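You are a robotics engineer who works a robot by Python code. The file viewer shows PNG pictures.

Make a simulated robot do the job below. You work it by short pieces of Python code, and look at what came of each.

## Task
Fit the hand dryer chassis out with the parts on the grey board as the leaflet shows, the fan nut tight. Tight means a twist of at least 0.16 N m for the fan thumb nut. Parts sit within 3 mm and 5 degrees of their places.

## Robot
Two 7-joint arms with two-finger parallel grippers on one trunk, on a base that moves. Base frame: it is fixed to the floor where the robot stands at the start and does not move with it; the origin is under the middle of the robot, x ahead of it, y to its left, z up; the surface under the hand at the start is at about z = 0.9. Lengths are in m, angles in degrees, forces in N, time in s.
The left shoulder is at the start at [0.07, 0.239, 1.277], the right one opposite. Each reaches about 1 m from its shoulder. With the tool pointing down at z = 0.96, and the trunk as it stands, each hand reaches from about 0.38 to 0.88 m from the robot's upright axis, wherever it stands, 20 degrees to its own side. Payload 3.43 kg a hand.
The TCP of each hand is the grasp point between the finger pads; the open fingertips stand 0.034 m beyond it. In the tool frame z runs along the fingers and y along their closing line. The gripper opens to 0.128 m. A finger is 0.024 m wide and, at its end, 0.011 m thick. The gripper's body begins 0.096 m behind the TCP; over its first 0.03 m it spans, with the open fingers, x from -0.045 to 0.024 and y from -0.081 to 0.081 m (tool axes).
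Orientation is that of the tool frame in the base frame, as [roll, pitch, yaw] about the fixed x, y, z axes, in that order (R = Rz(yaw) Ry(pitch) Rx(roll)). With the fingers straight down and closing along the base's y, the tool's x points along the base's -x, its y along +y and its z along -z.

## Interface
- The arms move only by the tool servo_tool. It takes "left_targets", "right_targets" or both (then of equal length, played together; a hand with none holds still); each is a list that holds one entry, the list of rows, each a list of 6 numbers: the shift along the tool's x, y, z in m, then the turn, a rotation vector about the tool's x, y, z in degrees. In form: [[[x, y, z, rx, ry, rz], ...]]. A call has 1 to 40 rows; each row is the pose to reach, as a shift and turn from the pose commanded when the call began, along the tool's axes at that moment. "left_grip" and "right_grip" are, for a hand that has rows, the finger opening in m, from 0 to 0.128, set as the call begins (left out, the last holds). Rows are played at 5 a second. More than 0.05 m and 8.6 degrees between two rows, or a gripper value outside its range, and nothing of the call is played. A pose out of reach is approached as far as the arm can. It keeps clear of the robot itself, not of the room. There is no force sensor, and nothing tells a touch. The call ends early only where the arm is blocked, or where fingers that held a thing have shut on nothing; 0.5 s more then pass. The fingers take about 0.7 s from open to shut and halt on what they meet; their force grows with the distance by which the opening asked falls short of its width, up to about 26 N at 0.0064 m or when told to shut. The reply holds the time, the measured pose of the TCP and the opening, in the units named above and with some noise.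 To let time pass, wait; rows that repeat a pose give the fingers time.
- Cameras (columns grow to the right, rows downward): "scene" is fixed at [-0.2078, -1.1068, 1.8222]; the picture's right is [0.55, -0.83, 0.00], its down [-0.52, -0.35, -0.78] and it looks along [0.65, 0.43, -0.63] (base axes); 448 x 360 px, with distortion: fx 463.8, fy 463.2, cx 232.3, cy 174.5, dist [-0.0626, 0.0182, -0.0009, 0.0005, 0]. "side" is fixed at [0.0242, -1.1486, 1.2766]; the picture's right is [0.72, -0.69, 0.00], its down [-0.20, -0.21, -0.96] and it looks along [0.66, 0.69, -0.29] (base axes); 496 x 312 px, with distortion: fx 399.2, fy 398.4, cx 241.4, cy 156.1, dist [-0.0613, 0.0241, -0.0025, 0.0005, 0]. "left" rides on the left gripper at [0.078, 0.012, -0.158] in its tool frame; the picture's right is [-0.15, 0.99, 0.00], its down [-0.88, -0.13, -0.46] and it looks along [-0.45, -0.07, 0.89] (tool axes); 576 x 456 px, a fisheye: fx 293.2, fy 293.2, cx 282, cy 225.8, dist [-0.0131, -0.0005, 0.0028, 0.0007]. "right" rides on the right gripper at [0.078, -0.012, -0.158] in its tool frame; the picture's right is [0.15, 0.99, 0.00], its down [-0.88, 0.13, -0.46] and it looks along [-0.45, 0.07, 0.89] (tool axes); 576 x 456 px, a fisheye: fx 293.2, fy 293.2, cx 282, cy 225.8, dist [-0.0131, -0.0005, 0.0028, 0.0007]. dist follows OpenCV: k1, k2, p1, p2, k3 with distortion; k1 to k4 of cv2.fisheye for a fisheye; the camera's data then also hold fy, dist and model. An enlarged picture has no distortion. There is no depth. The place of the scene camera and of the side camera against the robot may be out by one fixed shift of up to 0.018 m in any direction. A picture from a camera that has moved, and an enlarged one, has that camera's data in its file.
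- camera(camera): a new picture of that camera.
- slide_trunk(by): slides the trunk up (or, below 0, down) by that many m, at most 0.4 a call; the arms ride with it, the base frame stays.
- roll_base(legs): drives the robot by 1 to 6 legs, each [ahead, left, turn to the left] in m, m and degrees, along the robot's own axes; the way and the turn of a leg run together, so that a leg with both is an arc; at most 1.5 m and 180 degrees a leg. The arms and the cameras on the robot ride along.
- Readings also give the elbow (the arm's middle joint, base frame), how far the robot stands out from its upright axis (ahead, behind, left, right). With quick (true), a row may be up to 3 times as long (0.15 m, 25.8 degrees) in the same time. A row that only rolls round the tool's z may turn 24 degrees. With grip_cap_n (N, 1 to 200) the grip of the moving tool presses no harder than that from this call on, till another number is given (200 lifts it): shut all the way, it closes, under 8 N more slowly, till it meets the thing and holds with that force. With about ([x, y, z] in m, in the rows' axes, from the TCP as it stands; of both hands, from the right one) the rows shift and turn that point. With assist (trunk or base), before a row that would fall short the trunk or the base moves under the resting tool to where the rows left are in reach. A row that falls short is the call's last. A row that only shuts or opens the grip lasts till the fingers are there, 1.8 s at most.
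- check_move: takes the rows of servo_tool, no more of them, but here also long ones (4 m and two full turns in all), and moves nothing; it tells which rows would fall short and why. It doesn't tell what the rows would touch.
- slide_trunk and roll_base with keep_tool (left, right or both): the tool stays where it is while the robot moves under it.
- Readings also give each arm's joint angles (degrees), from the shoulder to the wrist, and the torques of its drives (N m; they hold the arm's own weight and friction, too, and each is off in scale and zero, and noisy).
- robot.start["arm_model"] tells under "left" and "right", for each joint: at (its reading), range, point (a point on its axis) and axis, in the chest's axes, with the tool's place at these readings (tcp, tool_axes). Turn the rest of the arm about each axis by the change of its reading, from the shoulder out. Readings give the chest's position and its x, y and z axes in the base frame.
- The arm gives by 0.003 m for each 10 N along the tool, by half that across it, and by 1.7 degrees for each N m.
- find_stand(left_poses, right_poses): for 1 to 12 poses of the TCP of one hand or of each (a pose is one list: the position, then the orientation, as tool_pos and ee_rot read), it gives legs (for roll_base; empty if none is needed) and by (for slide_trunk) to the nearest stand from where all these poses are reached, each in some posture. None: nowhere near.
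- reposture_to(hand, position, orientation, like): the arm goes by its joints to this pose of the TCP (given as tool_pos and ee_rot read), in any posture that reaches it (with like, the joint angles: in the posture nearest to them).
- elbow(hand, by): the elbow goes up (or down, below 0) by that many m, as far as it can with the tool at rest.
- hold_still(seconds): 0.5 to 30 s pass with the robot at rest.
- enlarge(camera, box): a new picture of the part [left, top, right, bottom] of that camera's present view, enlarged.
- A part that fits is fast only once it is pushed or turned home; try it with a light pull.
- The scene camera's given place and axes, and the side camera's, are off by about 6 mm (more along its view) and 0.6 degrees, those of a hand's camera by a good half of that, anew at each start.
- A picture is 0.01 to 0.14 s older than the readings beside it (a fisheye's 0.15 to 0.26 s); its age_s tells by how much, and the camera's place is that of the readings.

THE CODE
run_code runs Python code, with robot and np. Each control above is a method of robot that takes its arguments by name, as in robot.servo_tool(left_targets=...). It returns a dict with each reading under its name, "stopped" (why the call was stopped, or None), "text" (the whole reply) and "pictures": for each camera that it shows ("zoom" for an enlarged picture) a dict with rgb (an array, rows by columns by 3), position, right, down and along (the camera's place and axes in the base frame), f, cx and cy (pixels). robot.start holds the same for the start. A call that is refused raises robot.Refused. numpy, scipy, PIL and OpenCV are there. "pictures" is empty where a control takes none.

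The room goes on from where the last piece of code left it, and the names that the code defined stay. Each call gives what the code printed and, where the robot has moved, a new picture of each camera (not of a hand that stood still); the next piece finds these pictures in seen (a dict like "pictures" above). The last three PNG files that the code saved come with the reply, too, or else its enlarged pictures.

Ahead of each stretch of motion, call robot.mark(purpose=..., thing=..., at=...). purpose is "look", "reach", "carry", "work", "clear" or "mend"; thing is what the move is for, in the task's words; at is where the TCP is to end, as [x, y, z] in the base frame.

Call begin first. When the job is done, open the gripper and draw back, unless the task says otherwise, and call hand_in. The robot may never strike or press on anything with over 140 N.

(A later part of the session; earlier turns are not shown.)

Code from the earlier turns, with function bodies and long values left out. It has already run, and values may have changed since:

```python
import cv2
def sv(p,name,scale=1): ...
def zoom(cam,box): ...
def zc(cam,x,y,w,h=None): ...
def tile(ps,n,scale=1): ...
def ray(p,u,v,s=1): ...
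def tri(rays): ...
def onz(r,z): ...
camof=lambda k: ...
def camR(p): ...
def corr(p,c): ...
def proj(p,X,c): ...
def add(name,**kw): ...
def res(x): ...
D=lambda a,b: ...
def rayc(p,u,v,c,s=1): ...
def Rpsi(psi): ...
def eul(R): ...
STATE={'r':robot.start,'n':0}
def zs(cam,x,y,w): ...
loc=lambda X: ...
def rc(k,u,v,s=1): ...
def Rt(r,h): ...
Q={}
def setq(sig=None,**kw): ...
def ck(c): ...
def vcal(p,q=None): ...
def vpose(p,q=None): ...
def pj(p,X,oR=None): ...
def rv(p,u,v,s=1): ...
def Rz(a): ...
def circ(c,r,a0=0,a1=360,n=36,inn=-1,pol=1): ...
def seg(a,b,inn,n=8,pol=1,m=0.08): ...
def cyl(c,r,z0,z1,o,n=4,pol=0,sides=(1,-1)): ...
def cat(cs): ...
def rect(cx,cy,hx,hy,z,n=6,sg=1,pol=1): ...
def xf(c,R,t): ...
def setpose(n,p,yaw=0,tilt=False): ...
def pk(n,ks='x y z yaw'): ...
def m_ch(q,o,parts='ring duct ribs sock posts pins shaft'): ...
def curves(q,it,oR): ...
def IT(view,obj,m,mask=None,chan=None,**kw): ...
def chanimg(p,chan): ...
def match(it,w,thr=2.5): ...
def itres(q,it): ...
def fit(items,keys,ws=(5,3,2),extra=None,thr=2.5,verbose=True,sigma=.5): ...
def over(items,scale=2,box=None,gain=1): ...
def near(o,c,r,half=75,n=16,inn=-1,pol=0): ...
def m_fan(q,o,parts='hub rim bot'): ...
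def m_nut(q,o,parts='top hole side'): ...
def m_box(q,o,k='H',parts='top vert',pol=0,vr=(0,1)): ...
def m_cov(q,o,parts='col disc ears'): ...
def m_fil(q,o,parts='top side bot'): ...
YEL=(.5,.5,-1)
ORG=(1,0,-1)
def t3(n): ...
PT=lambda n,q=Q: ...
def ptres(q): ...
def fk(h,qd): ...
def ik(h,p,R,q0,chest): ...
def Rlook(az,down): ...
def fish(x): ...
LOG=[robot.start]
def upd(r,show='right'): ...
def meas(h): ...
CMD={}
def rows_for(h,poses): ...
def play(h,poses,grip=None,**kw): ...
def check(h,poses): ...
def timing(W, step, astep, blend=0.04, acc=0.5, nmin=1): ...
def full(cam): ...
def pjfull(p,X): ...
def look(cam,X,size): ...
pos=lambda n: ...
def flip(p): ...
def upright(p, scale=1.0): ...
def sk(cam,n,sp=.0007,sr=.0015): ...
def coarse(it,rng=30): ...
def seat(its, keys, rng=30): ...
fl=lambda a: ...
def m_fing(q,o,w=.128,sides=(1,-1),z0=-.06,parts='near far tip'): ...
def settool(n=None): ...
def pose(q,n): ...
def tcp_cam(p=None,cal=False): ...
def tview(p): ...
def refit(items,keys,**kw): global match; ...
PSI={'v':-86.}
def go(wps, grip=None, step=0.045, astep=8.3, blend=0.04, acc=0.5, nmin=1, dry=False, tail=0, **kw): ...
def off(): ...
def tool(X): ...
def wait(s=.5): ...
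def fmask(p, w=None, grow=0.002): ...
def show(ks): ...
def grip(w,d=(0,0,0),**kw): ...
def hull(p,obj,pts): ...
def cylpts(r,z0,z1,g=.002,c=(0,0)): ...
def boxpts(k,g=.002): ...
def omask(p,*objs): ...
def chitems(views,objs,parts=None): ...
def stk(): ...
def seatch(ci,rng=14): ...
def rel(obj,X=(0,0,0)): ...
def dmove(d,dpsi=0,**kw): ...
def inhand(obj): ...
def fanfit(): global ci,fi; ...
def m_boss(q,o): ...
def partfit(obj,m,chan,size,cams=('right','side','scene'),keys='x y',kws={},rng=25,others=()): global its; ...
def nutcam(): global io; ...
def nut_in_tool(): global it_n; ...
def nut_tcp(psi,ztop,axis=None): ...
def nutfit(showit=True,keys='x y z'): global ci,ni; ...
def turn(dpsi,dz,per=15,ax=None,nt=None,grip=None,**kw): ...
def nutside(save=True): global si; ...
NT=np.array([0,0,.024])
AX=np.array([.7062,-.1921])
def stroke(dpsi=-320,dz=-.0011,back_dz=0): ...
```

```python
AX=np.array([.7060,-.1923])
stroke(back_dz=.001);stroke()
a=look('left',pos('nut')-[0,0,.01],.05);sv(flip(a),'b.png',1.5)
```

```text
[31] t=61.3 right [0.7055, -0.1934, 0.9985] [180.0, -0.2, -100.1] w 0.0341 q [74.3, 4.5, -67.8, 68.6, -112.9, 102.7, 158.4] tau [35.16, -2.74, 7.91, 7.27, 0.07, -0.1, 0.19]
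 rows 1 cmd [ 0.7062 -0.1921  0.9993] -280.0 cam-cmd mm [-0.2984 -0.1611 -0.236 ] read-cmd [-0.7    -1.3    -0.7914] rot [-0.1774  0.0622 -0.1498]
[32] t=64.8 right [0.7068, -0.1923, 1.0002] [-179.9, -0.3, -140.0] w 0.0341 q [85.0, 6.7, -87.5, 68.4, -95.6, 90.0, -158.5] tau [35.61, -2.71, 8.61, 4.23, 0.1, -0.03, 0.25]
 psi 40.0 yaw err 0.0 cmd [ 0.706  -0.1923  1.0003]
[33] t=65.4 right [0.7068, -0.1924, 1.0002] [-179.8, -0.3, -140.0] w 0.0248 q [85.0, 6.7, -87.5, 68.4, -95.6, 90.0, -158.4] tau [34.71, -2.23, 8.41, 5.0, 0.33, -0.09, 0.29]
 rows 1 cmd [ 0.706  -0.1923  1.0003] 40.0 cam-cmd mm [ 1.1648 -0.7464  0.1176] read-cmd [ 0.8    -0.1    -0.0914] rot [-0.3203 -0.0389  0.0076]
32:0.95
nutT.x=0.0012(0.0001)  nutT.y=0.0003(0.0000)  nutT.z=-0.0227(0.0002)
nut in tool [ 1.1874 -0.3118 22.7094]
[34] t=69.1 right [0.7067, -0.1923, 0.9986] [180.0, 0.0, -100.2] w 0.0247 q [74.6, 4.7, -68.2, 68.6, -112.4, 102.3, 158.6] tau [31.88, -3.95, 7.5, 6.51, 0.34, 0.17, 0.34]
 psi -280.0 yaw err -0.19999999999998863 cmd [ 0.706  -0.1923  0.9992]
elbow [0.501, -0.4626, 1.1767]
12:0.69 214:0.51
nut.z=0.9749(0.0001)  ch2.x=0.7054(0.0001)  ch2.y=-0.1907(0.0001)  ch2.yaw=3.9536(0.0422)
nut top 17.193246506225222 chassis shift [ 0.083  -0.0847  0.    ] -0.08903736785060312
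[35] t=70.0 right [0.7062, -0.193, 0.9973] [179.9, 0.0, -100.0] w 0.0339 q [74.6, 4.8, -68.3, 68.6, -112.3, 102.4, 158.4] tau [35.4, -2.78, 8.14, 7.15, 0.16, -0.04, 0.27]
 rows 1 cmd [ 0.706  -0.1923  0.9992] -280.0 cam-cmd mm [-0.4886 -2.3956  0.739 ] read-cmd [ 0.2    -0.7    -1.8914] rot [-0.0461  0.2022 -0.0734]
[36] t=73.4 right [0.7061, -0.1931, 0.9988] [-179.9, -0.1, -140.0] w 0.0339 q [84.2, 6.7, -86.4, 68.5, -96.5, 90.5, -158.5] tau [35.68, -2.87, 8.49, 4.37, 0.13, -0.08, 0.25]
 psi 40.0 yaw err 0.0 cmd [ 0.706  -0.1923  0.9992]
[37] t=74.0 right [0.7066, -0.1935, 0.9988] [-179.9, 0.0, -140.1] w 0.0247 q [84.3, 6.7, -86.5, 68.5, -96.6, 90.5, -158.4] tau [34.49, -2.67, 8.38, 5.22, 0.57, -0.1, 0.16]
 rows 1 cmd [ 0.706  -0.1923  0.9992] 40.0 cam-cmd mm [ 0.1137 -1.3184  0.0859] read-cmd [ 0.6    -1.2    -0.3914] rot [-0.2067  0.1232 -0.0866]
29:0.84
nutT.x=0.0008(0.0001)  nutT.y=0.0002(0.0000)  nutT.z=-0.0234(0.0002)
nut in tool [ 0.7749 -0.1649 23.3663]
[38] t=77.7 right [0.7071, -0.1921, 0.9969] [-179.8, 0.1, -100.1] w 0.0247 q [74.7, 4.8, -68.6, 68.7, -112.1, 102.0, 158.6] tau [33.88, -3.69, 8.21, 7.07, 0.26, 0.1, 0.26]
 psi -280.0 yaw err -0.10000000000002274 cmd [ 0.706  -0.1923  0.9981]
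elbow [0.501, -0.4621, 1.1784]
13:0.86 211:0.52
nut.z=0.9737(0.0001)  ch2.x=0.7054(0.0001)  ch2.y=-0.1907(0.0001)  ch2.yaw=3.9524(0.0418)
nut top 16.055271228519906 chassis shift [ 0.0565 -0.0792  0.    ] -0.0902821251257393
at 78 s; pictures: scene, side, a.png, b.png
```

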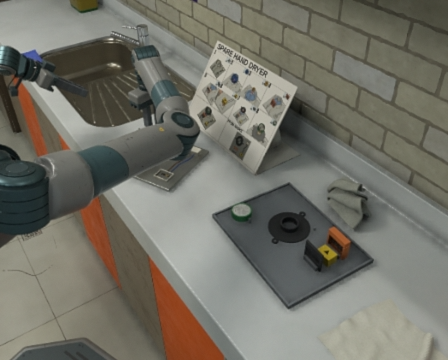

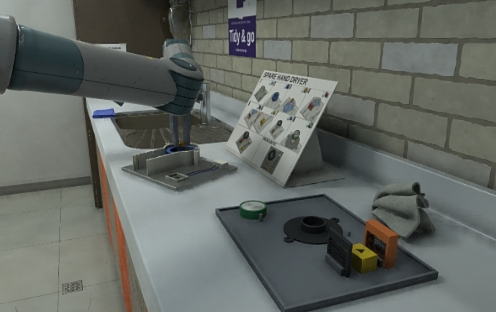

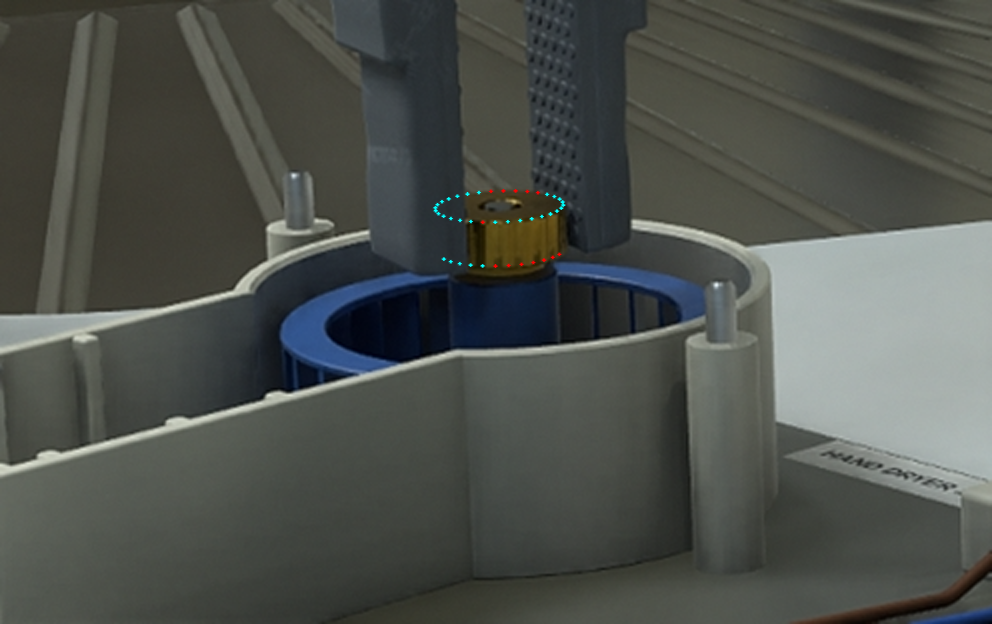

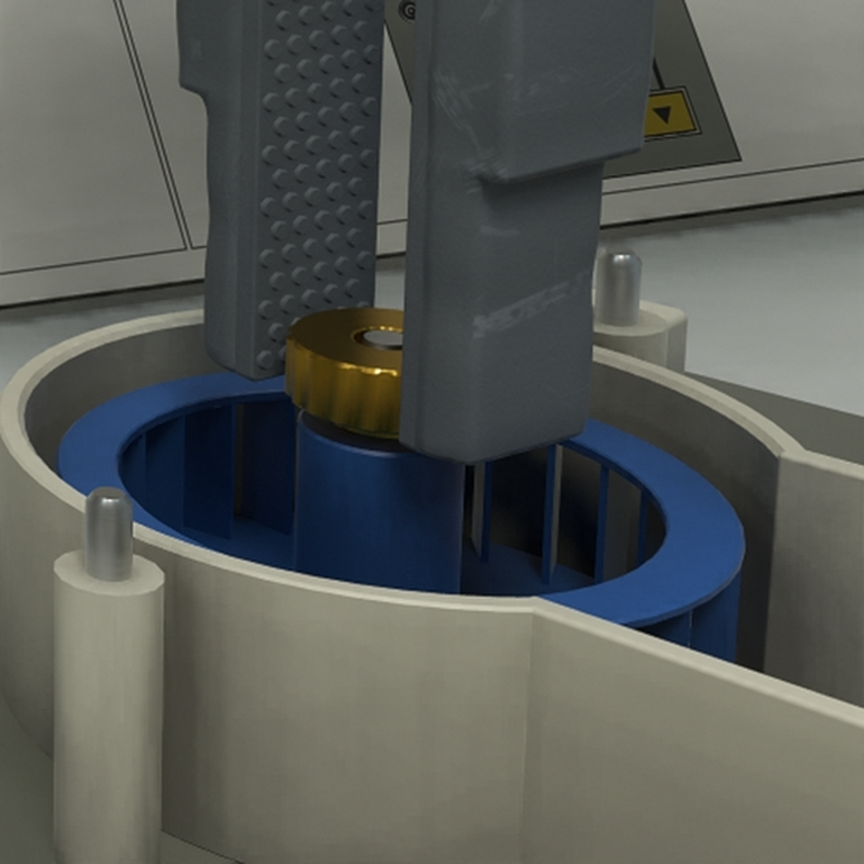

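```python
def stroke(dpsi=-320,dz=-.0011,back_dz=0,cap=9,per=22):
    grip(.034)
    r=turn(40-PSI['v'],back_dz,per=23)
    assert not r['stopped']
    r=grip(0.,grip_cap_n=cap);assert .022<r['right_grip_width']<.028
    print('nut in tool',nut_in_tool()*1000)
    r=turn(dpsi,dz,per=per);assert not r['stopped']
    Q['nut.z']+=dpsi/360*.00125;nutside()
stroke()
t7=np.array([r['right_joint torques'][6] for r in LOG]);print(t7.mean(),t7.std())
```

```text
[39] t=78.3 right [0.7062, -0.1925, 0.9977] [-179.9, 0.1, -100.1] w 0.0337 q [74.7, 4.8, -68.7, 68.7, -112.1, 102.1, 158.7] tau [34.8, -3.75, 8.05, 6.38, 0.15, -0.08, 0.2]
 rows 1 cmd [ 0.706  -0.1923  0.9981] -280.0 cam-cmd mm [ 0.2239 -0.4316 -0.318 ] read-cmd [ 0.2    -0.2    -0.3914] rot [-0.0946 -0.0716 -0.1153]
[40] t=81.8 right [0.7066, -0.1918, 0.9975] [179.8, -0.1, -140.1] w 0.0337 q [84.6, 6.8, -87.3, 68.3, -95.8, 89.7, -158.6] tau [35.67, -2.82, 8.47, 4.23, 0.11, -0.07, 0.26]
 psi 40.0 yaw err -0.10000000000002274 cmd [ 0.706  -0.1923  0.9981]
[41] t=82.9 right [0.7067, -0.1918, 0.9974] [-179.9, 0.1, -140.1] w 0.0257 q [84.6, 6.9, -87.4, 68.7, -96.0, 89.6, -158.3] tau [34.06, -3.22, 8.81, 5.44, 0.62, -0.25, 0.33]
 rows 1 cmd [ 0.706  -0.1923  0.9981] 40.0 cam-cmd mm [ 0.0161 -1.4324 -0.3103] read-cmd [ 0.7     0.5    -0.6914] rot [-0.124  -0.2274 -0.0232]
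34:1.01
nutT.x=0.0016(0.0001)  nutT.y=0.0003(0.0000)  nutT.z=-0.0215(0.0002)
nut in tool [ 1.6412 -0.3283 21.5249]
[42] t=86.5 right [0.7072, -0.1921, 0.9974] [-180.0, 0.0, -99.9] w 0.0257 q [74.5, 4.7, -68.5, 68.5, -112.4, 102.1, 158.2] tau [33.85, -3.37, 8.15, 7.12, 0.23, 0.14, 0.42]
 psi -280.0 yaw err 0.10000000000002274 cmd [ 0.706  -0.1923  0.997 ]
13:0.82 214:0.57
nut.z=0.9733(0.0001)  ch2.x=0.7053(0.0001)  ch2.y=-0.1907(0.0001)  ch2.yaw=3.9702(0.0429)
nut top 15.582793636854664 chassis shift [ 0.0212 -0.0513  0.    ] -0.07248836432661454
0.25953488372093025 0.05020671169679492
at 87 s; pictures: scene, side, a.png
```

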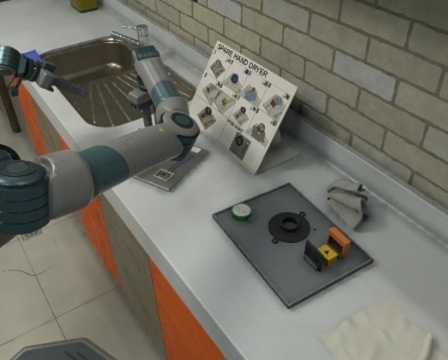

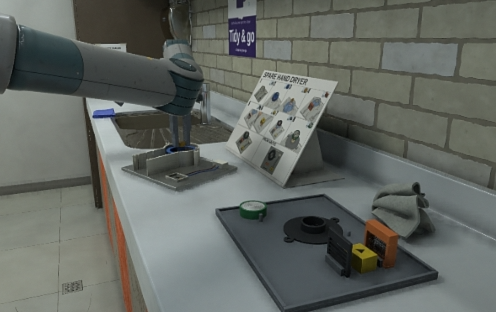

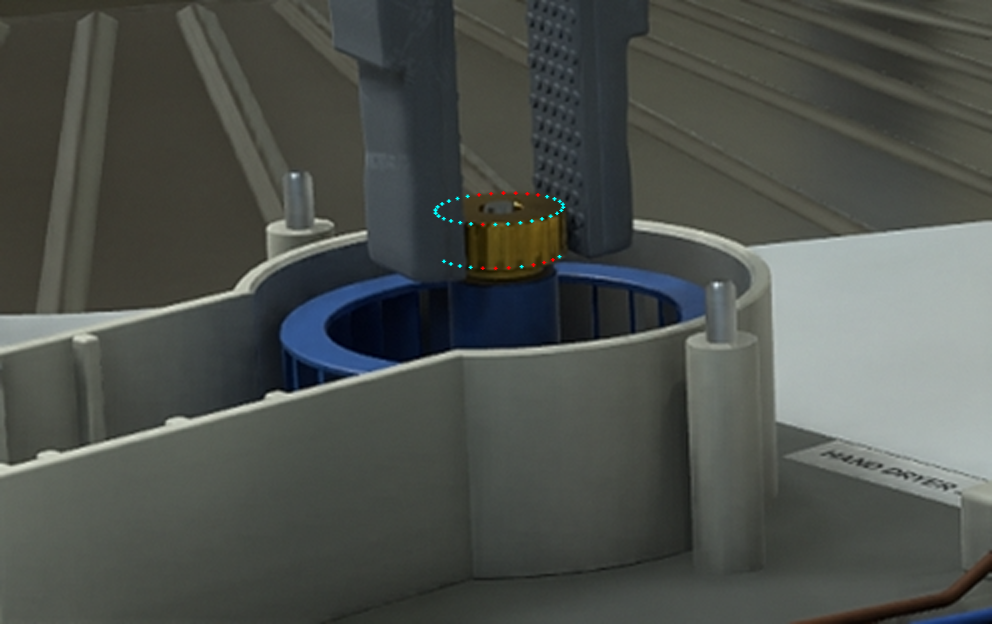

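```python
def tq(n=4):
    v=[STATE['r']['right_joint torques'][6]]
    for i in range(n):
        r=robot.hold_still(seconds=.5);upd(r,'');v.append(r['right_joint torques'][6])
    print('tau7',v,'twist',np.mean(v)-T0);return np.mean(v)-T0
T0=np.mean([r['right_joint torques'][6] for i,r in enumerate(LOG) if i<24 or r['right_grip_width']>.03]);print(T0)
tq(3)
def m_seat(q,o): return cat([near(o,[0,0,-.012],.010,70,8),near(o,[0,0,q['fan.z']-q['nut.z']],.011,70,8),near(o,[0,0,-.009],.013,70,8)])
a=zs('side',181,147,30);b=look('left',pos('nut')-[0,0,.01],.05);b2=zs('left',*pjfull(full('left'),pos('nut')-[0,0,.008])[0],36)
sv(over(IT(a,'nut',m_seat),2.2,gain=2),'a.png');sv(flip(np.clip(b2['rgb']*1.7,0,255).astype(np.uint8)),'b.png',1.6)
N0=look('right',tool([0,0,.022]),.055);sv(N0,'c.png',1.4)
```

```text
0.249375
tau7 [0.42, 0.27, 0.28, 0.28] twist 0.06312499999999999
at 88 s; pictures: scene, side, a.png, b.png, c.png
```

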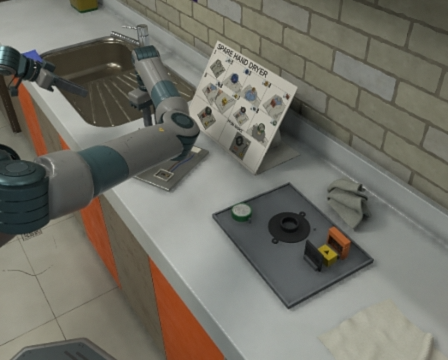

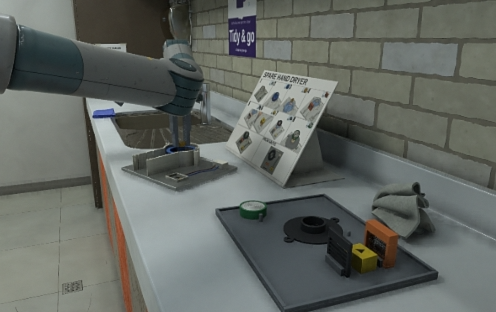

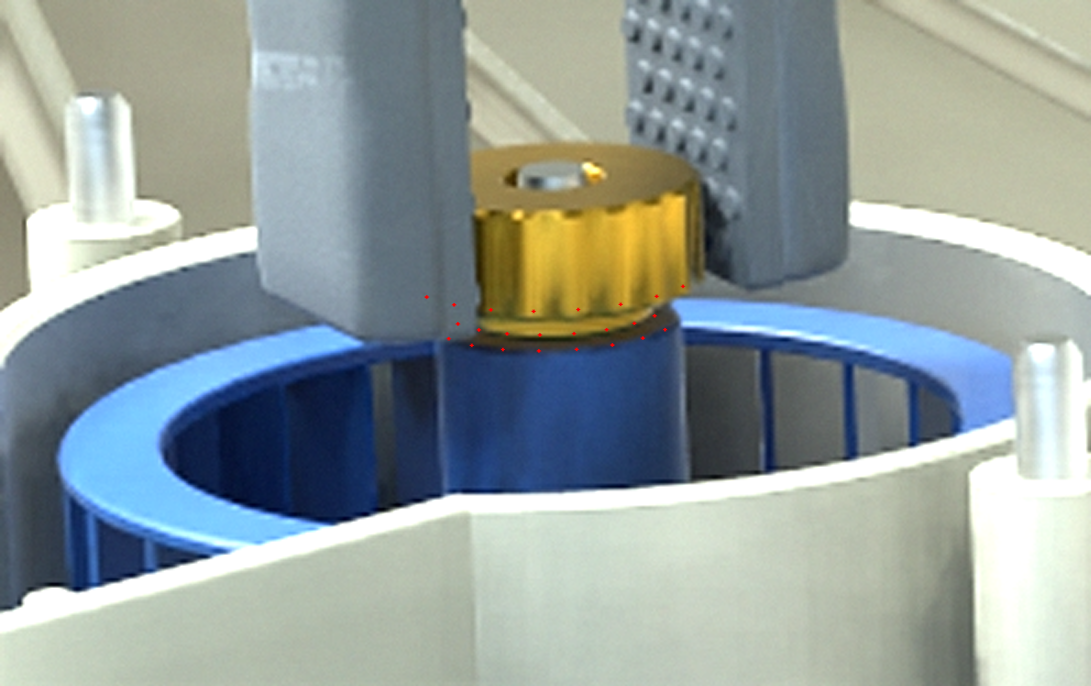

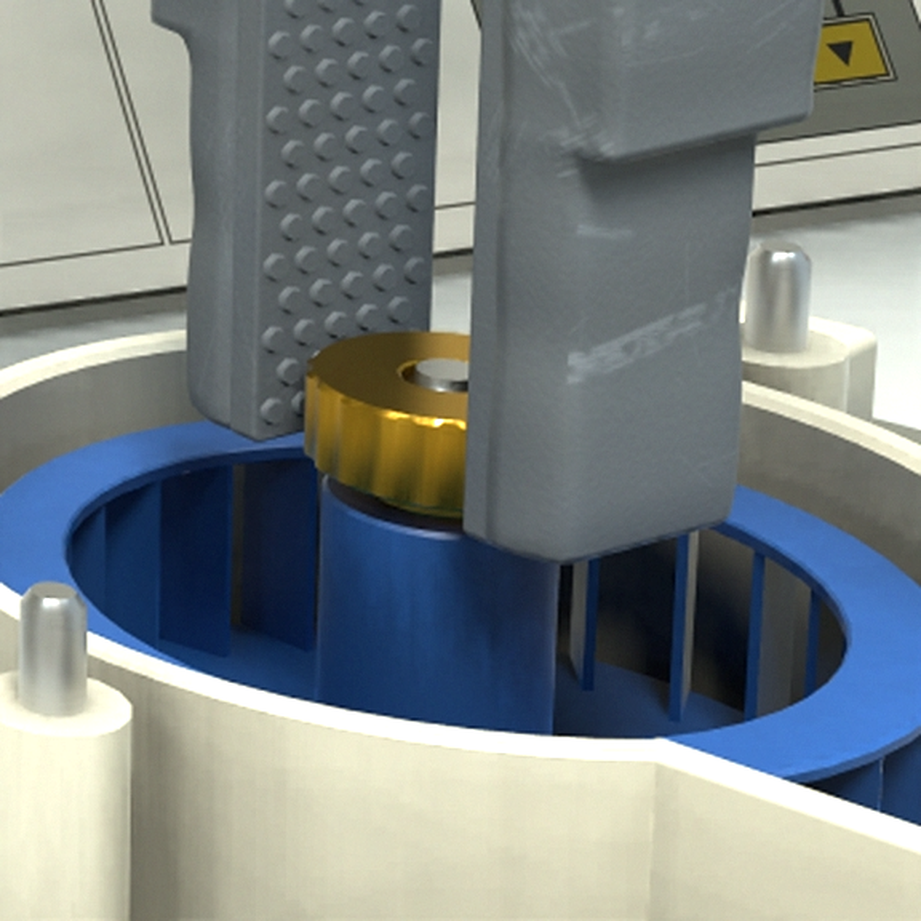

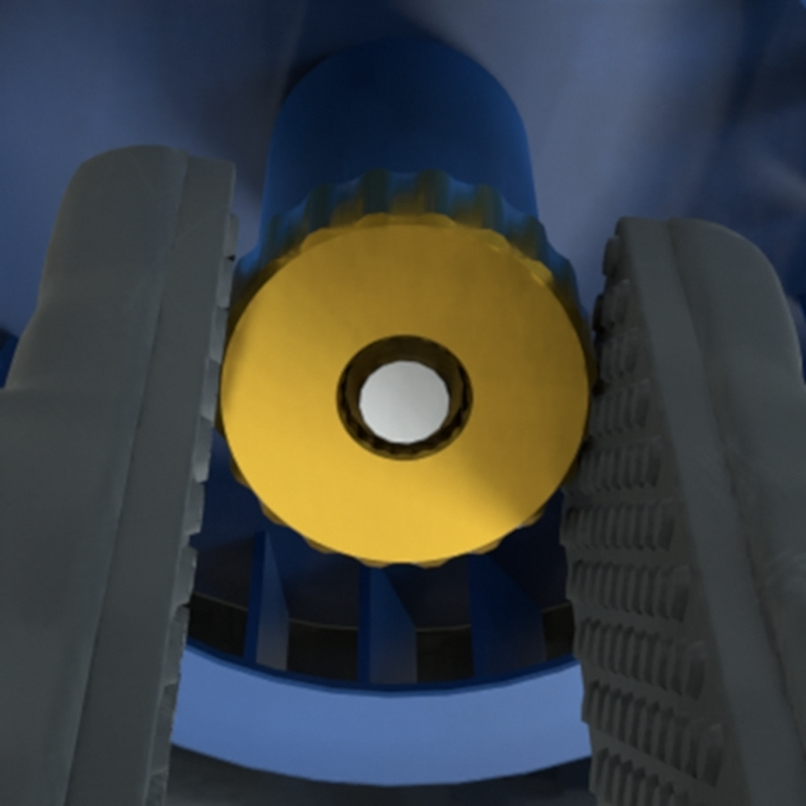

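```python
BOXN=pjfull(full('right'),tool([0,0,.022]))[0];BOXL=pjfull(full('left'),pos('nut')-[0,0,.008])[0]
def nutpics(): return zs('right',*BOXN,70),zs('left',*BOXL,36),zs('side',181,147,30)
def crop(p,x0,y0,x1,y1,s,g=1): return cv2.resize(np.clip(p['rgb'][y0:y1,x0:x1]*float(g),0,255).astype(np.uint8),None,fx=s,fy=s,interpolation=cv2.INTER_CUBIC)
NP=[nutpics()]
r=grip(0.,grip_cap_n=17)
r=turn(-10,0,per=4)
tq(1);NP.append(nutpics());nutside(False)
def shownut(L):
    sv(tile([p[0] for p in L],len(L)),'a.png');sv(tile([flip(crop(p[1],230,200,430,400,3,1.7)) for p in L],len(L)),'b.png');sv(tile([crop(p[2],180,50,340,180,4,1.8) for p in L],len(L)),'c.png')
shownut(NP)
```

```text
[46] t=88.5 right [0.7072, -0.1922, 0.9974] [179.9, 0.0, -99.9] w 0.0252 q [74.5, 4.8, -68.4, 68.5, -112.3, 102.0, 158.1] tau [34.36, -1.45, 7.82, 6.29, -0.05, 0.39, 0.23]
 rows 1 cmd [ 0.706  -0.1923  0.997 ] -280.0 cam-cmd mm [-0.6693 -1.159  -0.593 ] read-cmd [1.2    0.1    0.4086] rot [0.0014 0.1075 0.1033]
[47] t=89.7 right [0.7071, -0.1926, 0.9974] [179.9, -0.2, -109.9] w 0.0249 q [74.1, 4.4, -67.5, 68.2, -113.2, 102.8, 167.9] tau [33.59, -3.89, 8.22, 7.01, 0.18, 0.07, 0.36]
 psi -290.0 yaw err 0.10000000000002274 cmd [ 0.706  -0.1923  0.997 ]
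tau7 [0.36, 0.33] twist 0.09562499999999996
18:0.78 216:0.58
nut.z=0.9733(0.0001)  ch2.x=0.7053(0.0001)  ch2.y=-0.1907(0.0001)  ch2.yaw=3.9670(0.0429)
nut top 15.559149513742154 chassis shift [-0.008 -0.054  0.   ] -0.07565343337200847
at 90 s; pictures: scene, right, side, a.png, b.png, c.png
```

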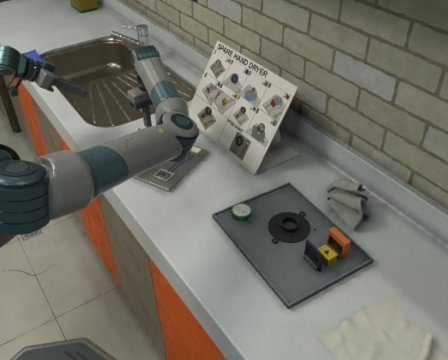

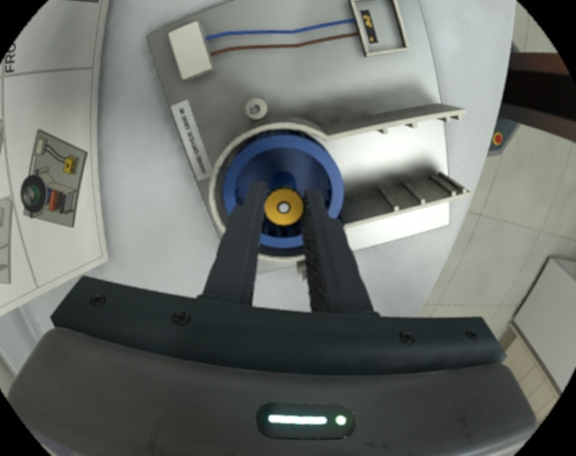

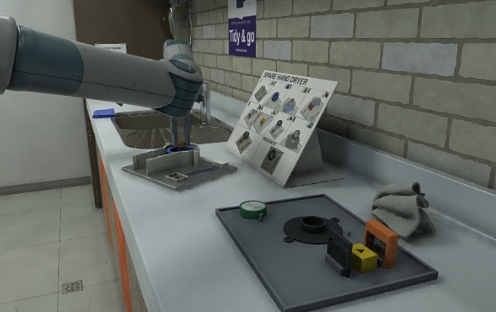

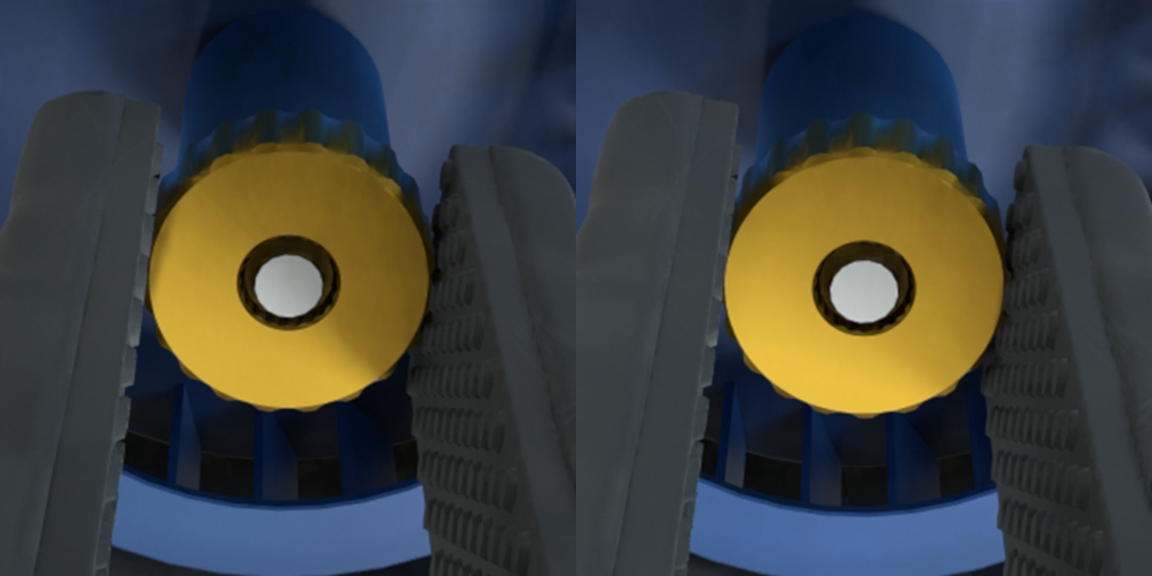

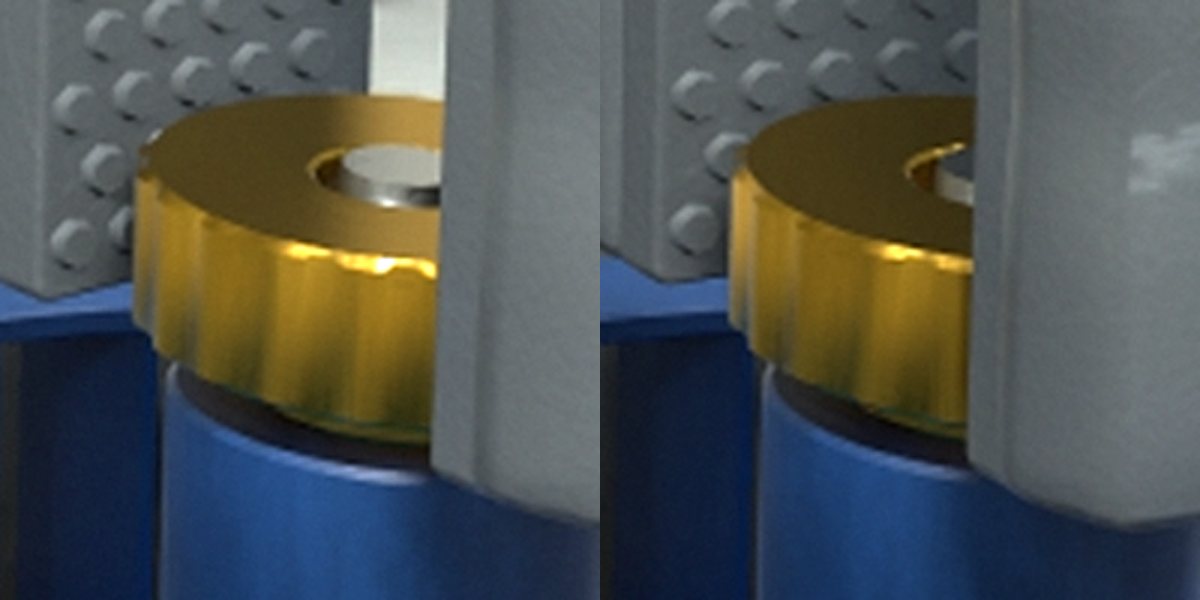

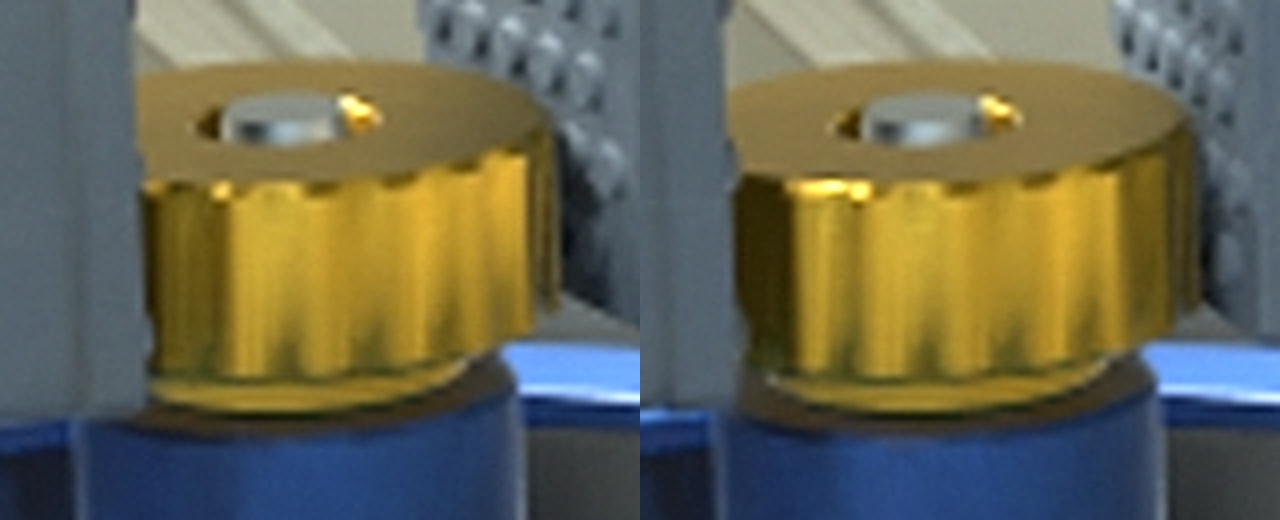

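```python
print(nut_in_tool()*1000)
r=dmove([0,0,.0075],step=.002,grip=0.,grip_cap_n=6);wait()
print(nut_in_tool()*1000);nutside(False)
si[1]['mask']=fmask(si[1]['p']);fit(si[1:],pk('ch2','z'),ws=(4,2))
print([(i,r['right_joint torques'][0],r['right_joint torques'][2],r['right_grip_width']) for i,r in enumerate(LOG) if i in(27,31,35,39,48,49,50)])
```

```text
33:1.01
nutT.x=0.0005(0.0001)  nutT.y=0.0001(0.0000)  nutT.z=-0.0223(0.0002)
[ 0.5422 -0.0975 22.2898]
[49] t=91.6 right [0.7073, -0.1926, 1.0023] [-179.8, 0.1, -110.0] w 0.0254 q [74.3, 4.7, -67.4, 69.3, -113.2, 103.2, 168.6] tau [37.36, -5.07, 8.85, 8.61, 0.8, 0.08, 0.27]
 rows 5 cmd [ 0.706  -0.1923  1.0045] -290.0 cam-cmd mm [ 0.0563 -0.7564 -3.0791] read-cmd [ 1.3    -0.3    -2.1914] rot [-0.0435 -0.2521 -0.0646]
[50] t=92.1 right [0.7072, -0.1926, 1.0025] [-179.7, 0.1, -110.0] w 0.0252 q [74.3, 4.7, -67.4, 69.3, -113.2, 103.2, 168.6] tau [36.72, -4.92, 9.02, 8.23, 0.84, 0.05, 0.21]
 cam-cmd mm [-0.063  -0.6913 -2.8876] read-cmd [ 1.2    -0.3    -1.9914] rot [-0.0571 -0.2861 -0.0548]
35:1.10
nutT.x=0.0009(0.0001)  nutT.y=0.0004(0.0000)  nutT.z=-0.0267(0.0003)
[ 0.8683 -0.4348 26.7203]
21:0.95 217:0.59
nut.z=0.9733(0.0001)  ch2.x=0.7053(0.0001)  ch2.y=-0.1907(0.0001)  ch2.yaw=3.9540(0.0418)
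nut top 15.579928492031158 chassis shift [ 0.0172 -0.0714  0.    ] -0.0886382442834659
213:0.56
ch2.z=0.9577(0.0000)
[(27, 35.19, 7.96, 0.0341), (31, 35.16, 7.91, 0.0341), (35, 35.4, 8.14, 0.0339), (39, 34.8, 8.05, 0.0337), (48, 34.46, 7.87, 0.0249), (49, 37.36, 8.85, 0.0254), (50, 36.72, 9.02, 0.0252)]
at 92 s; pictures: scene, right, side, 319_zoom.png, 320_zoom.png, 321_zoom.png
```

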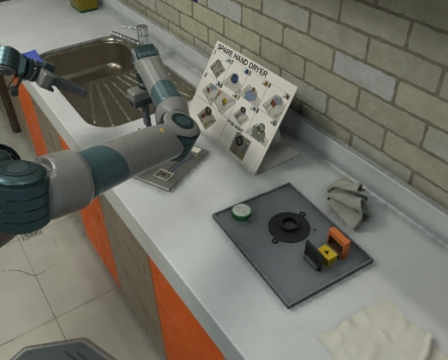

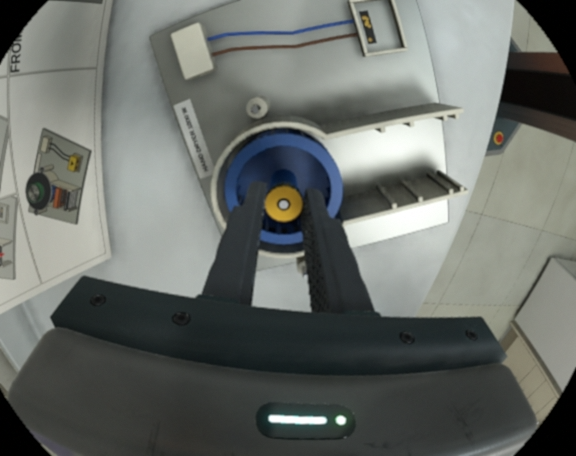

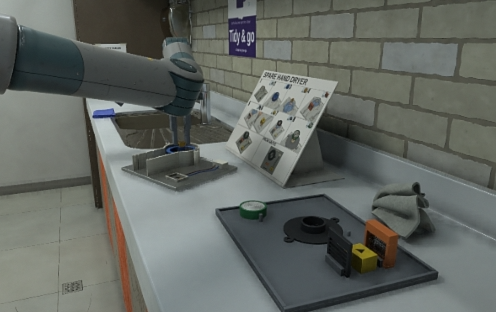

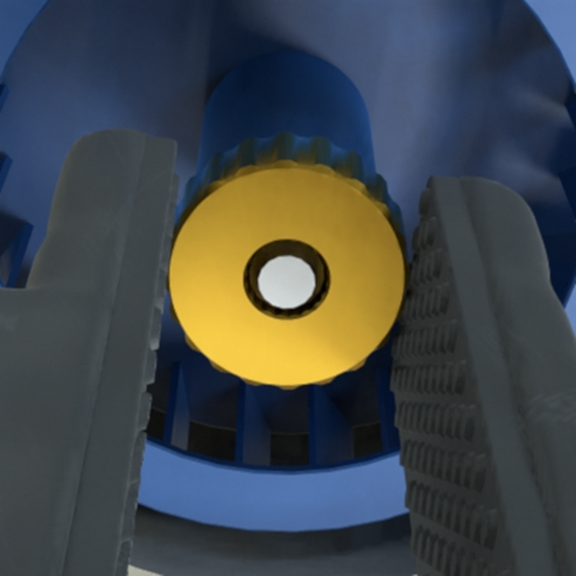

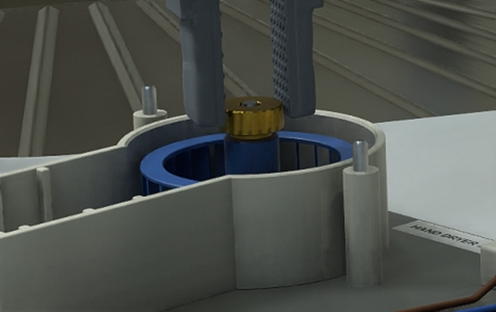

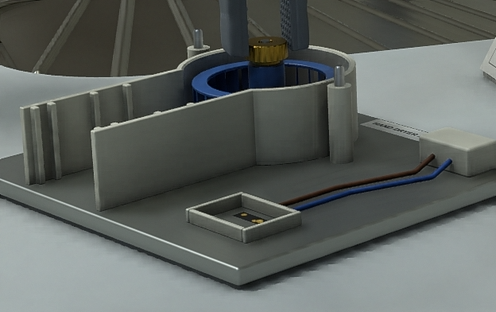

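```python
def wrench(i,base):
    q=np.array(LOG[i]['right_joint angles']);d=np.array(LOG[i]['right_joint torques'])-np.mean([LOG[j]['right_joint torques'] for j in base],0)
    p,R,_=fk('right',q);J=[]
    for k in range(7):
        e=np.zeros(7);e[k]=.01;p2,R2,_=fk('right',q+e);J.append(((p2+R2[:,2]*.027)-(p+R[:,2]*.027))/np.radians(.01))
    w=1/np.array([.45,.4,.2,.35,.08,.08,.05]);return np.linalg.lstsq(np.array(J)*w[:,None],d*w,rcond=None)[0]
for i in(42,47,49,50):print(i,wrench(i,[27,31,35,39]))
for i in(11,12,13):print(i,wrench(i,[9,10,15]))
grip(.034)
r=turn(180,-.0062,per=23)
print(nut_in_tool()*1000)
r=grip(0.,grip_cap_n=200)
BOXN=pjfull(full('right'),tool([0,0,.022]))[0]
NP=[nutpics()]
r=turn(-15,0,per=15)
tq(2);NP.append(nutpics());nutside(False);shownut(NP)
```

```text
42 [-0.8476 -0.2295 -0.2745]
47 [-0.6085  0.0602 -0.4957]
49 [-2.6748  1.0441  4.0865]
50 [-2.6746  1.1505  3.7824]
11 [ -0.9818   1.6854 -12.8348]
12 [1.299  0.9178 0.6906]
13 [  1.023    2.4668 -18.7334]
[51] t=92.9 right [0.7057, -0.1912, 1.0043] [-179.8, 0.0, -110.0] w 0.0344 q [74.5, 4.5, -67.3, 69.0, -113.1, 103.3, 168.6] tau [35.38, -3.81, 8.35, 6.8, 0.16, -0.02, 0.29]
 rows 1 cmd [ 0.706  -0.1923  1.0045] -290.0 cam-cmd mm [ 0.2815  0.1372 -0.9044] read-cmd [-0.3     1.1    -0.1914] rot [-0.1912 -0.1546 -0.0599]
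[52] t=95.2 right [0.7072, -0.1924, 0.9987] [179.8, 0.1, 70.1] w 0.0344 q [81.5, 6.5, -81.3, 68.6, -101.1, 94.0, -9.0] tau [34.87, -2.15, 8.69, 5.43, 0.2, -0.18, 0.23]
 psi -110.0 yaw err 0.09999999999999432 cmd [ 0.706  -0.1923  0.9983]
42:1.13
nutT.x=0.0011(0.0001)  nutT.y=0.0003(0.0000)  nutT.z=-0.0228(0.0003)
[ 1.1215 -0.2804 22.8232]
[53] t=95.7 right [0.707, -0.1923, 0.9986] [-180.0, 0.2, 70.0] w 0.0246 q [81.5, 6.5, -81.2, 68.4, -101.0, 94.0, -9.1] tau [36.01, -3.16, 8.44, 4.85, -0.05, -0.39, 0.19]
 rows 1 cmd [ 0.706  -0.1923  0.9983] -110.0 cam-cmd mm [-0.3368 -1.4833  0.6194] read-cmd [1.     0.     0.3086] rot [-0.2215  0.0437 -0.0311]
[54] t=96.7 right [0.7067, -0.1926, 0.9986] [180.0, 0.2, 55.7] w 0.024 q [81.2, 6.4, -80.6, 68.5, -101.5, 94.6, 5.4] tau [33.8, -2.69, 8.72, 5.43, 0.41, 0.01, 0.57]
 psi -125.0 yaw err 0.6999999999999886 cmd [ 0.706  -0.1923  0.9983]
tau7 [0.57, 0.51, 0.48] twist 0.270625
29:0.91 222:0.61
nut.z=0.9733(0.0001)  ch2.x=0.7053(0.0001)  ch2.y=-0.1907(0.0001)  ch2.yaw=3.9624(0.0423)
nut top 15.5920138179636 chassis shift [ 0.0025 -0.0311  0.    ] -0.0802714679167491
at 98 s; pictures: scene, right, side, a.png, b.png, c.png
```

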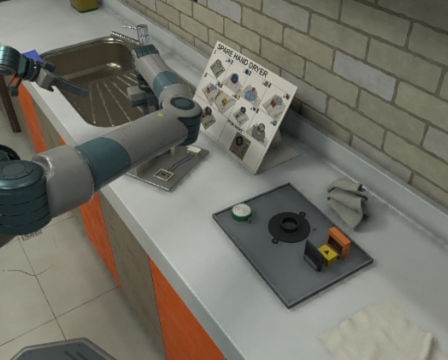

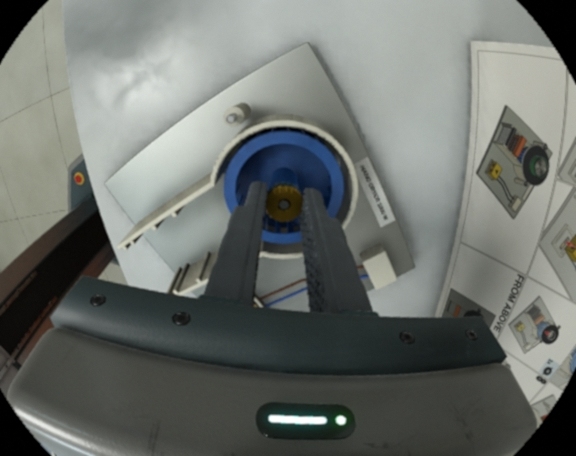

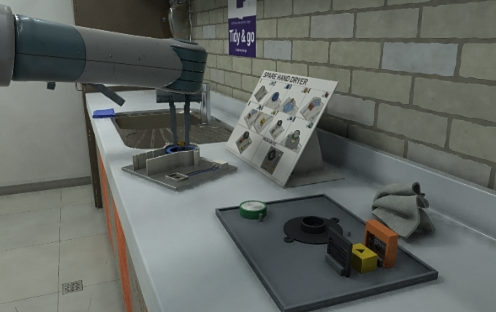

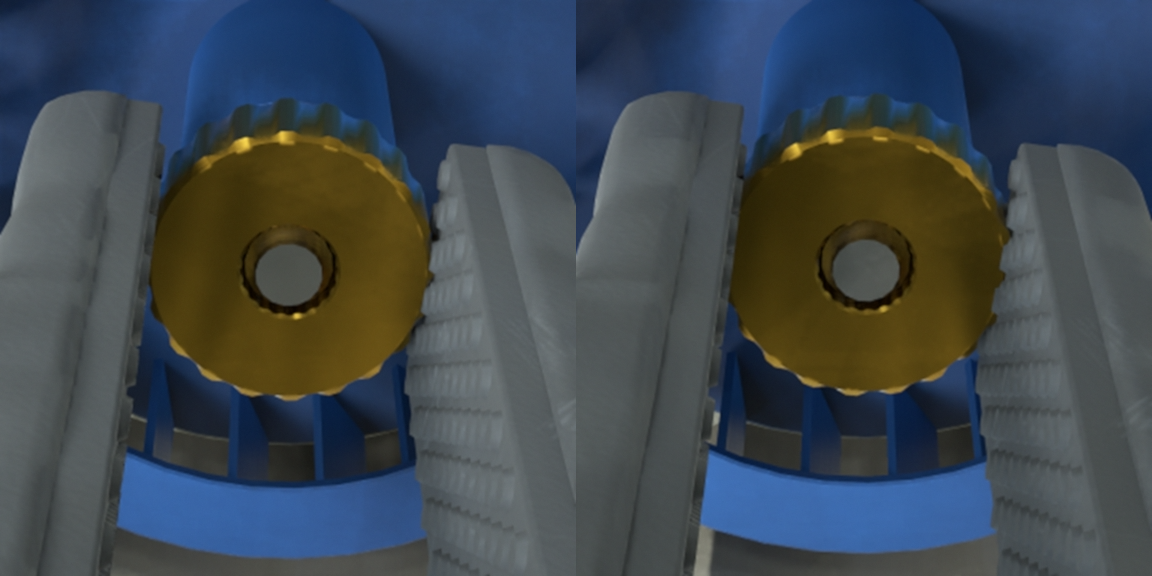

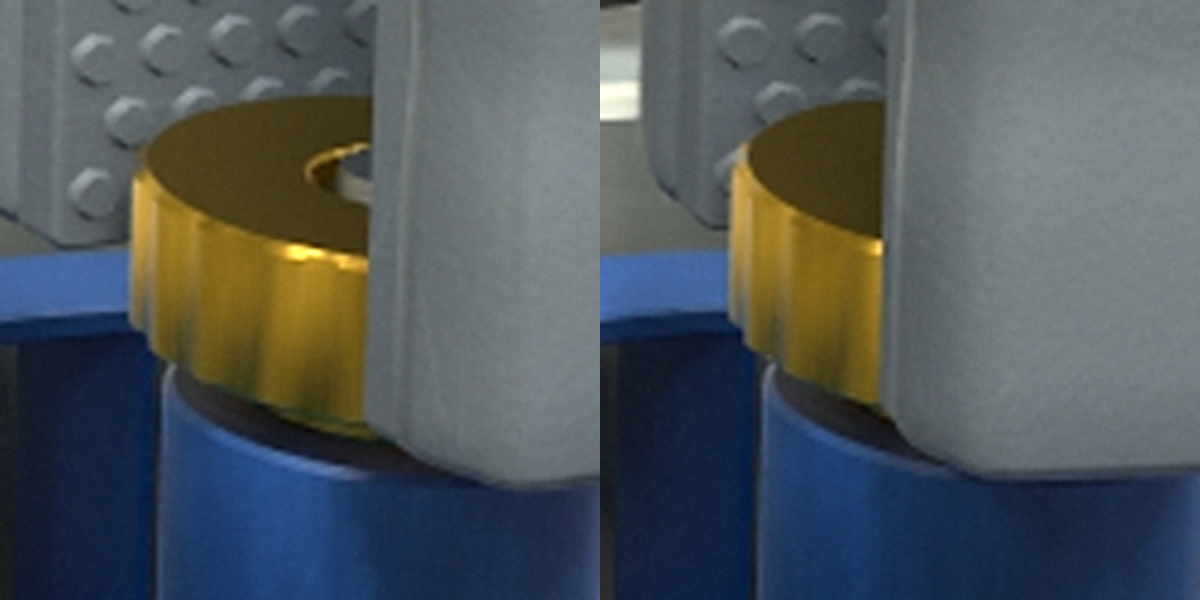

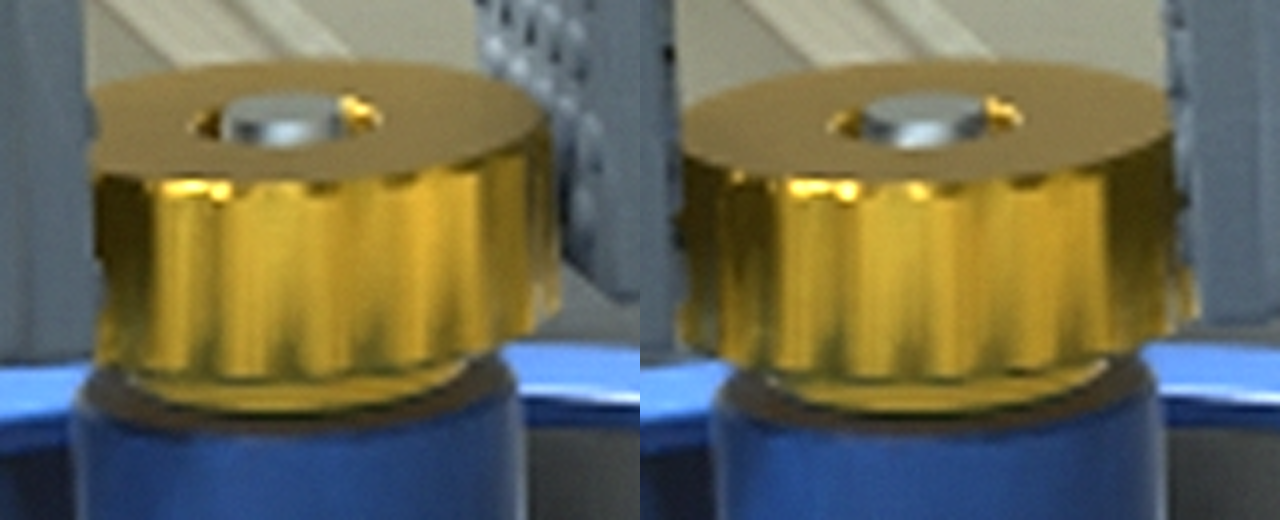

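```python
robot.mark(purpose='clear',thing='fan thumb nut',at=fl(CMD['right'][0]))
grip(.034)
h=pos('hea');p=CMD['right'][0];ps=Q['hea.yaw']-90
robot.mark(purpose='reach',thing='heater',at=fl(h+[0,0,.019]))
wp=[[p[0],p[1],1.05,PSI['v']],[h[0],h[1],1.05,ps],[h[0],h[1],h[2]+.041,ps]]
go(wp,acc=.3,blend=.03,dry=True)
r=go(wp,acc=.3,blend=.03);wait()
def boardfit(spec,free=None,keys='x y yaw'):
    # spec: (camera, object, model, channel, size, dz, kwargs)
    global bi_
    ks=sk('right',STATE['n'],.001,.002);bi_=[]
    for cam,obj,m,chan,size,dz,kw in spec:
        p=look(cam,pos(obj)-[0,0,dz],size);bi_.append(IT(p,obj,m,chan=chan,mask=fmask(p)+([bodymask(p)] if cam=='right' else []),**kw))
    ri=[i for i in bi_ if i['p']['cam']=='right']
    seat(ri,ks,22);fit(bi_,ks+(pk(free,keys) if free else []),ws=(5,3,2),thr=1.)
    a,R=tcp_cam(cal=True);o=spec[0][1]
    print('off',off()*1000,'tcp-obj',(a-pos(o))*1000,'in tool',inhand(o)*1000,'psi',eul(R)[2]-180,'obj yaw',Q[o+'.yaw'])
    sv(tile([over(i,1,gain=1.3) for i in bi_],3),'a.png')
def bodymask(p):
    f=full('right');pts=[(50,318),(80,275),(150,288),(288,306),(400,314),(490,316),(505,360),(400,440),(288,450),(150,440)]
    o,R=vpose(p);return pj(p,np.array([o+rayc(f,u,v-4,vcal(p))[1] for u,v in pts])).clip(-1e4,1e4)
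boardfit([('right','hea',m_box,ORG,.11,.015,dict(k='H',pol=1,parts='top vert')),('right','sen',m_box,YEL,.08,.005,dict(k='S',pol=1,parts='top')),('right','cov',m_cov,None,.13,.01,{}),
          ('side','hea',m_box,ORG,.13,.02,dict(k='H',pol=1,parts='top vert'))])
```

```text
[57] t=98.3 right [0.7066, -0.1939, 0.9983] [179.8, 0.4, 55.2] w 0.0339 q [81.1, 6.4, -80.6, 68.5, -101.5, 94.7, 5.9] tau [34.85, -3.05, 8.67, 4.83, 0.09, -0.11, 0.32]
 rows 1 cmd [ 0.706  -0.1923  0.9983] -125.0 cam-cmd mm [-0.1192 -2.0597  0.4176] read-cmd [ 0.6    -1.6     0.0086] rot [-0.308   0.2086  0.0161]
20
every row is in reach
[58] t=103.6 right [0.6155, -0.8772, 1.0097] [180.0, 0.0, 64.8] w 0.0339 q [76.0, 67.3, -72.9, 67.4, -96.6, 91.5, -65.6] tau [21.98, 4.24, 8.67, 4.91, 0.14, -0.09, 0.3]
 rows 20 cmd [ 0.6178 -0.8782  1.0085] -115.17772010238059 cam-cmd mm [-2.5372 -1.1991  0.6479] read-cmd [-2.3472  1.0279  1.1698] rot [-0.0061 -0.0761 -0.1082]
[59] t=104.1 right [0.6153, -0.8774, 1.0096] [180.0, 0.0, 64.7] w 0.0339 q [75.9, 67.3, -72.9, 67.3, -96.6, 91.5, -65.6] tau [22.29, 3.84, 8.77, 4.11, 0.14, -0.12, 0.28]
 cam-cmd mm [-2.7257 -1.2996  0.6131] read-cmd [-2.5472  0.8279  1.0698] rot [ 0.0248 -0.0613 -0.1446]
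59:0.76 20:1.45 87:0.99 35:0.63
right@59_0=0.0003(0.0001)  right@59_1=0.0003(0.0001)  right@59_2=0.0012(0.0001)  right@59_3=0.0077(0.0006)  right@59_4=-0.0021(0.0006)  right@59_5=-0.0039(0.0003)
off [-2.6788 -0.8637 -0.95  ] tcp-obj [-2.6788 -0.8637 40.05  ] in tool [ 1.6043  2.2146 40.0555] psi -115.18021755255367 obj yaw -25.177720102380597
at 104 s; pictures: scene, right, side, a.png
```

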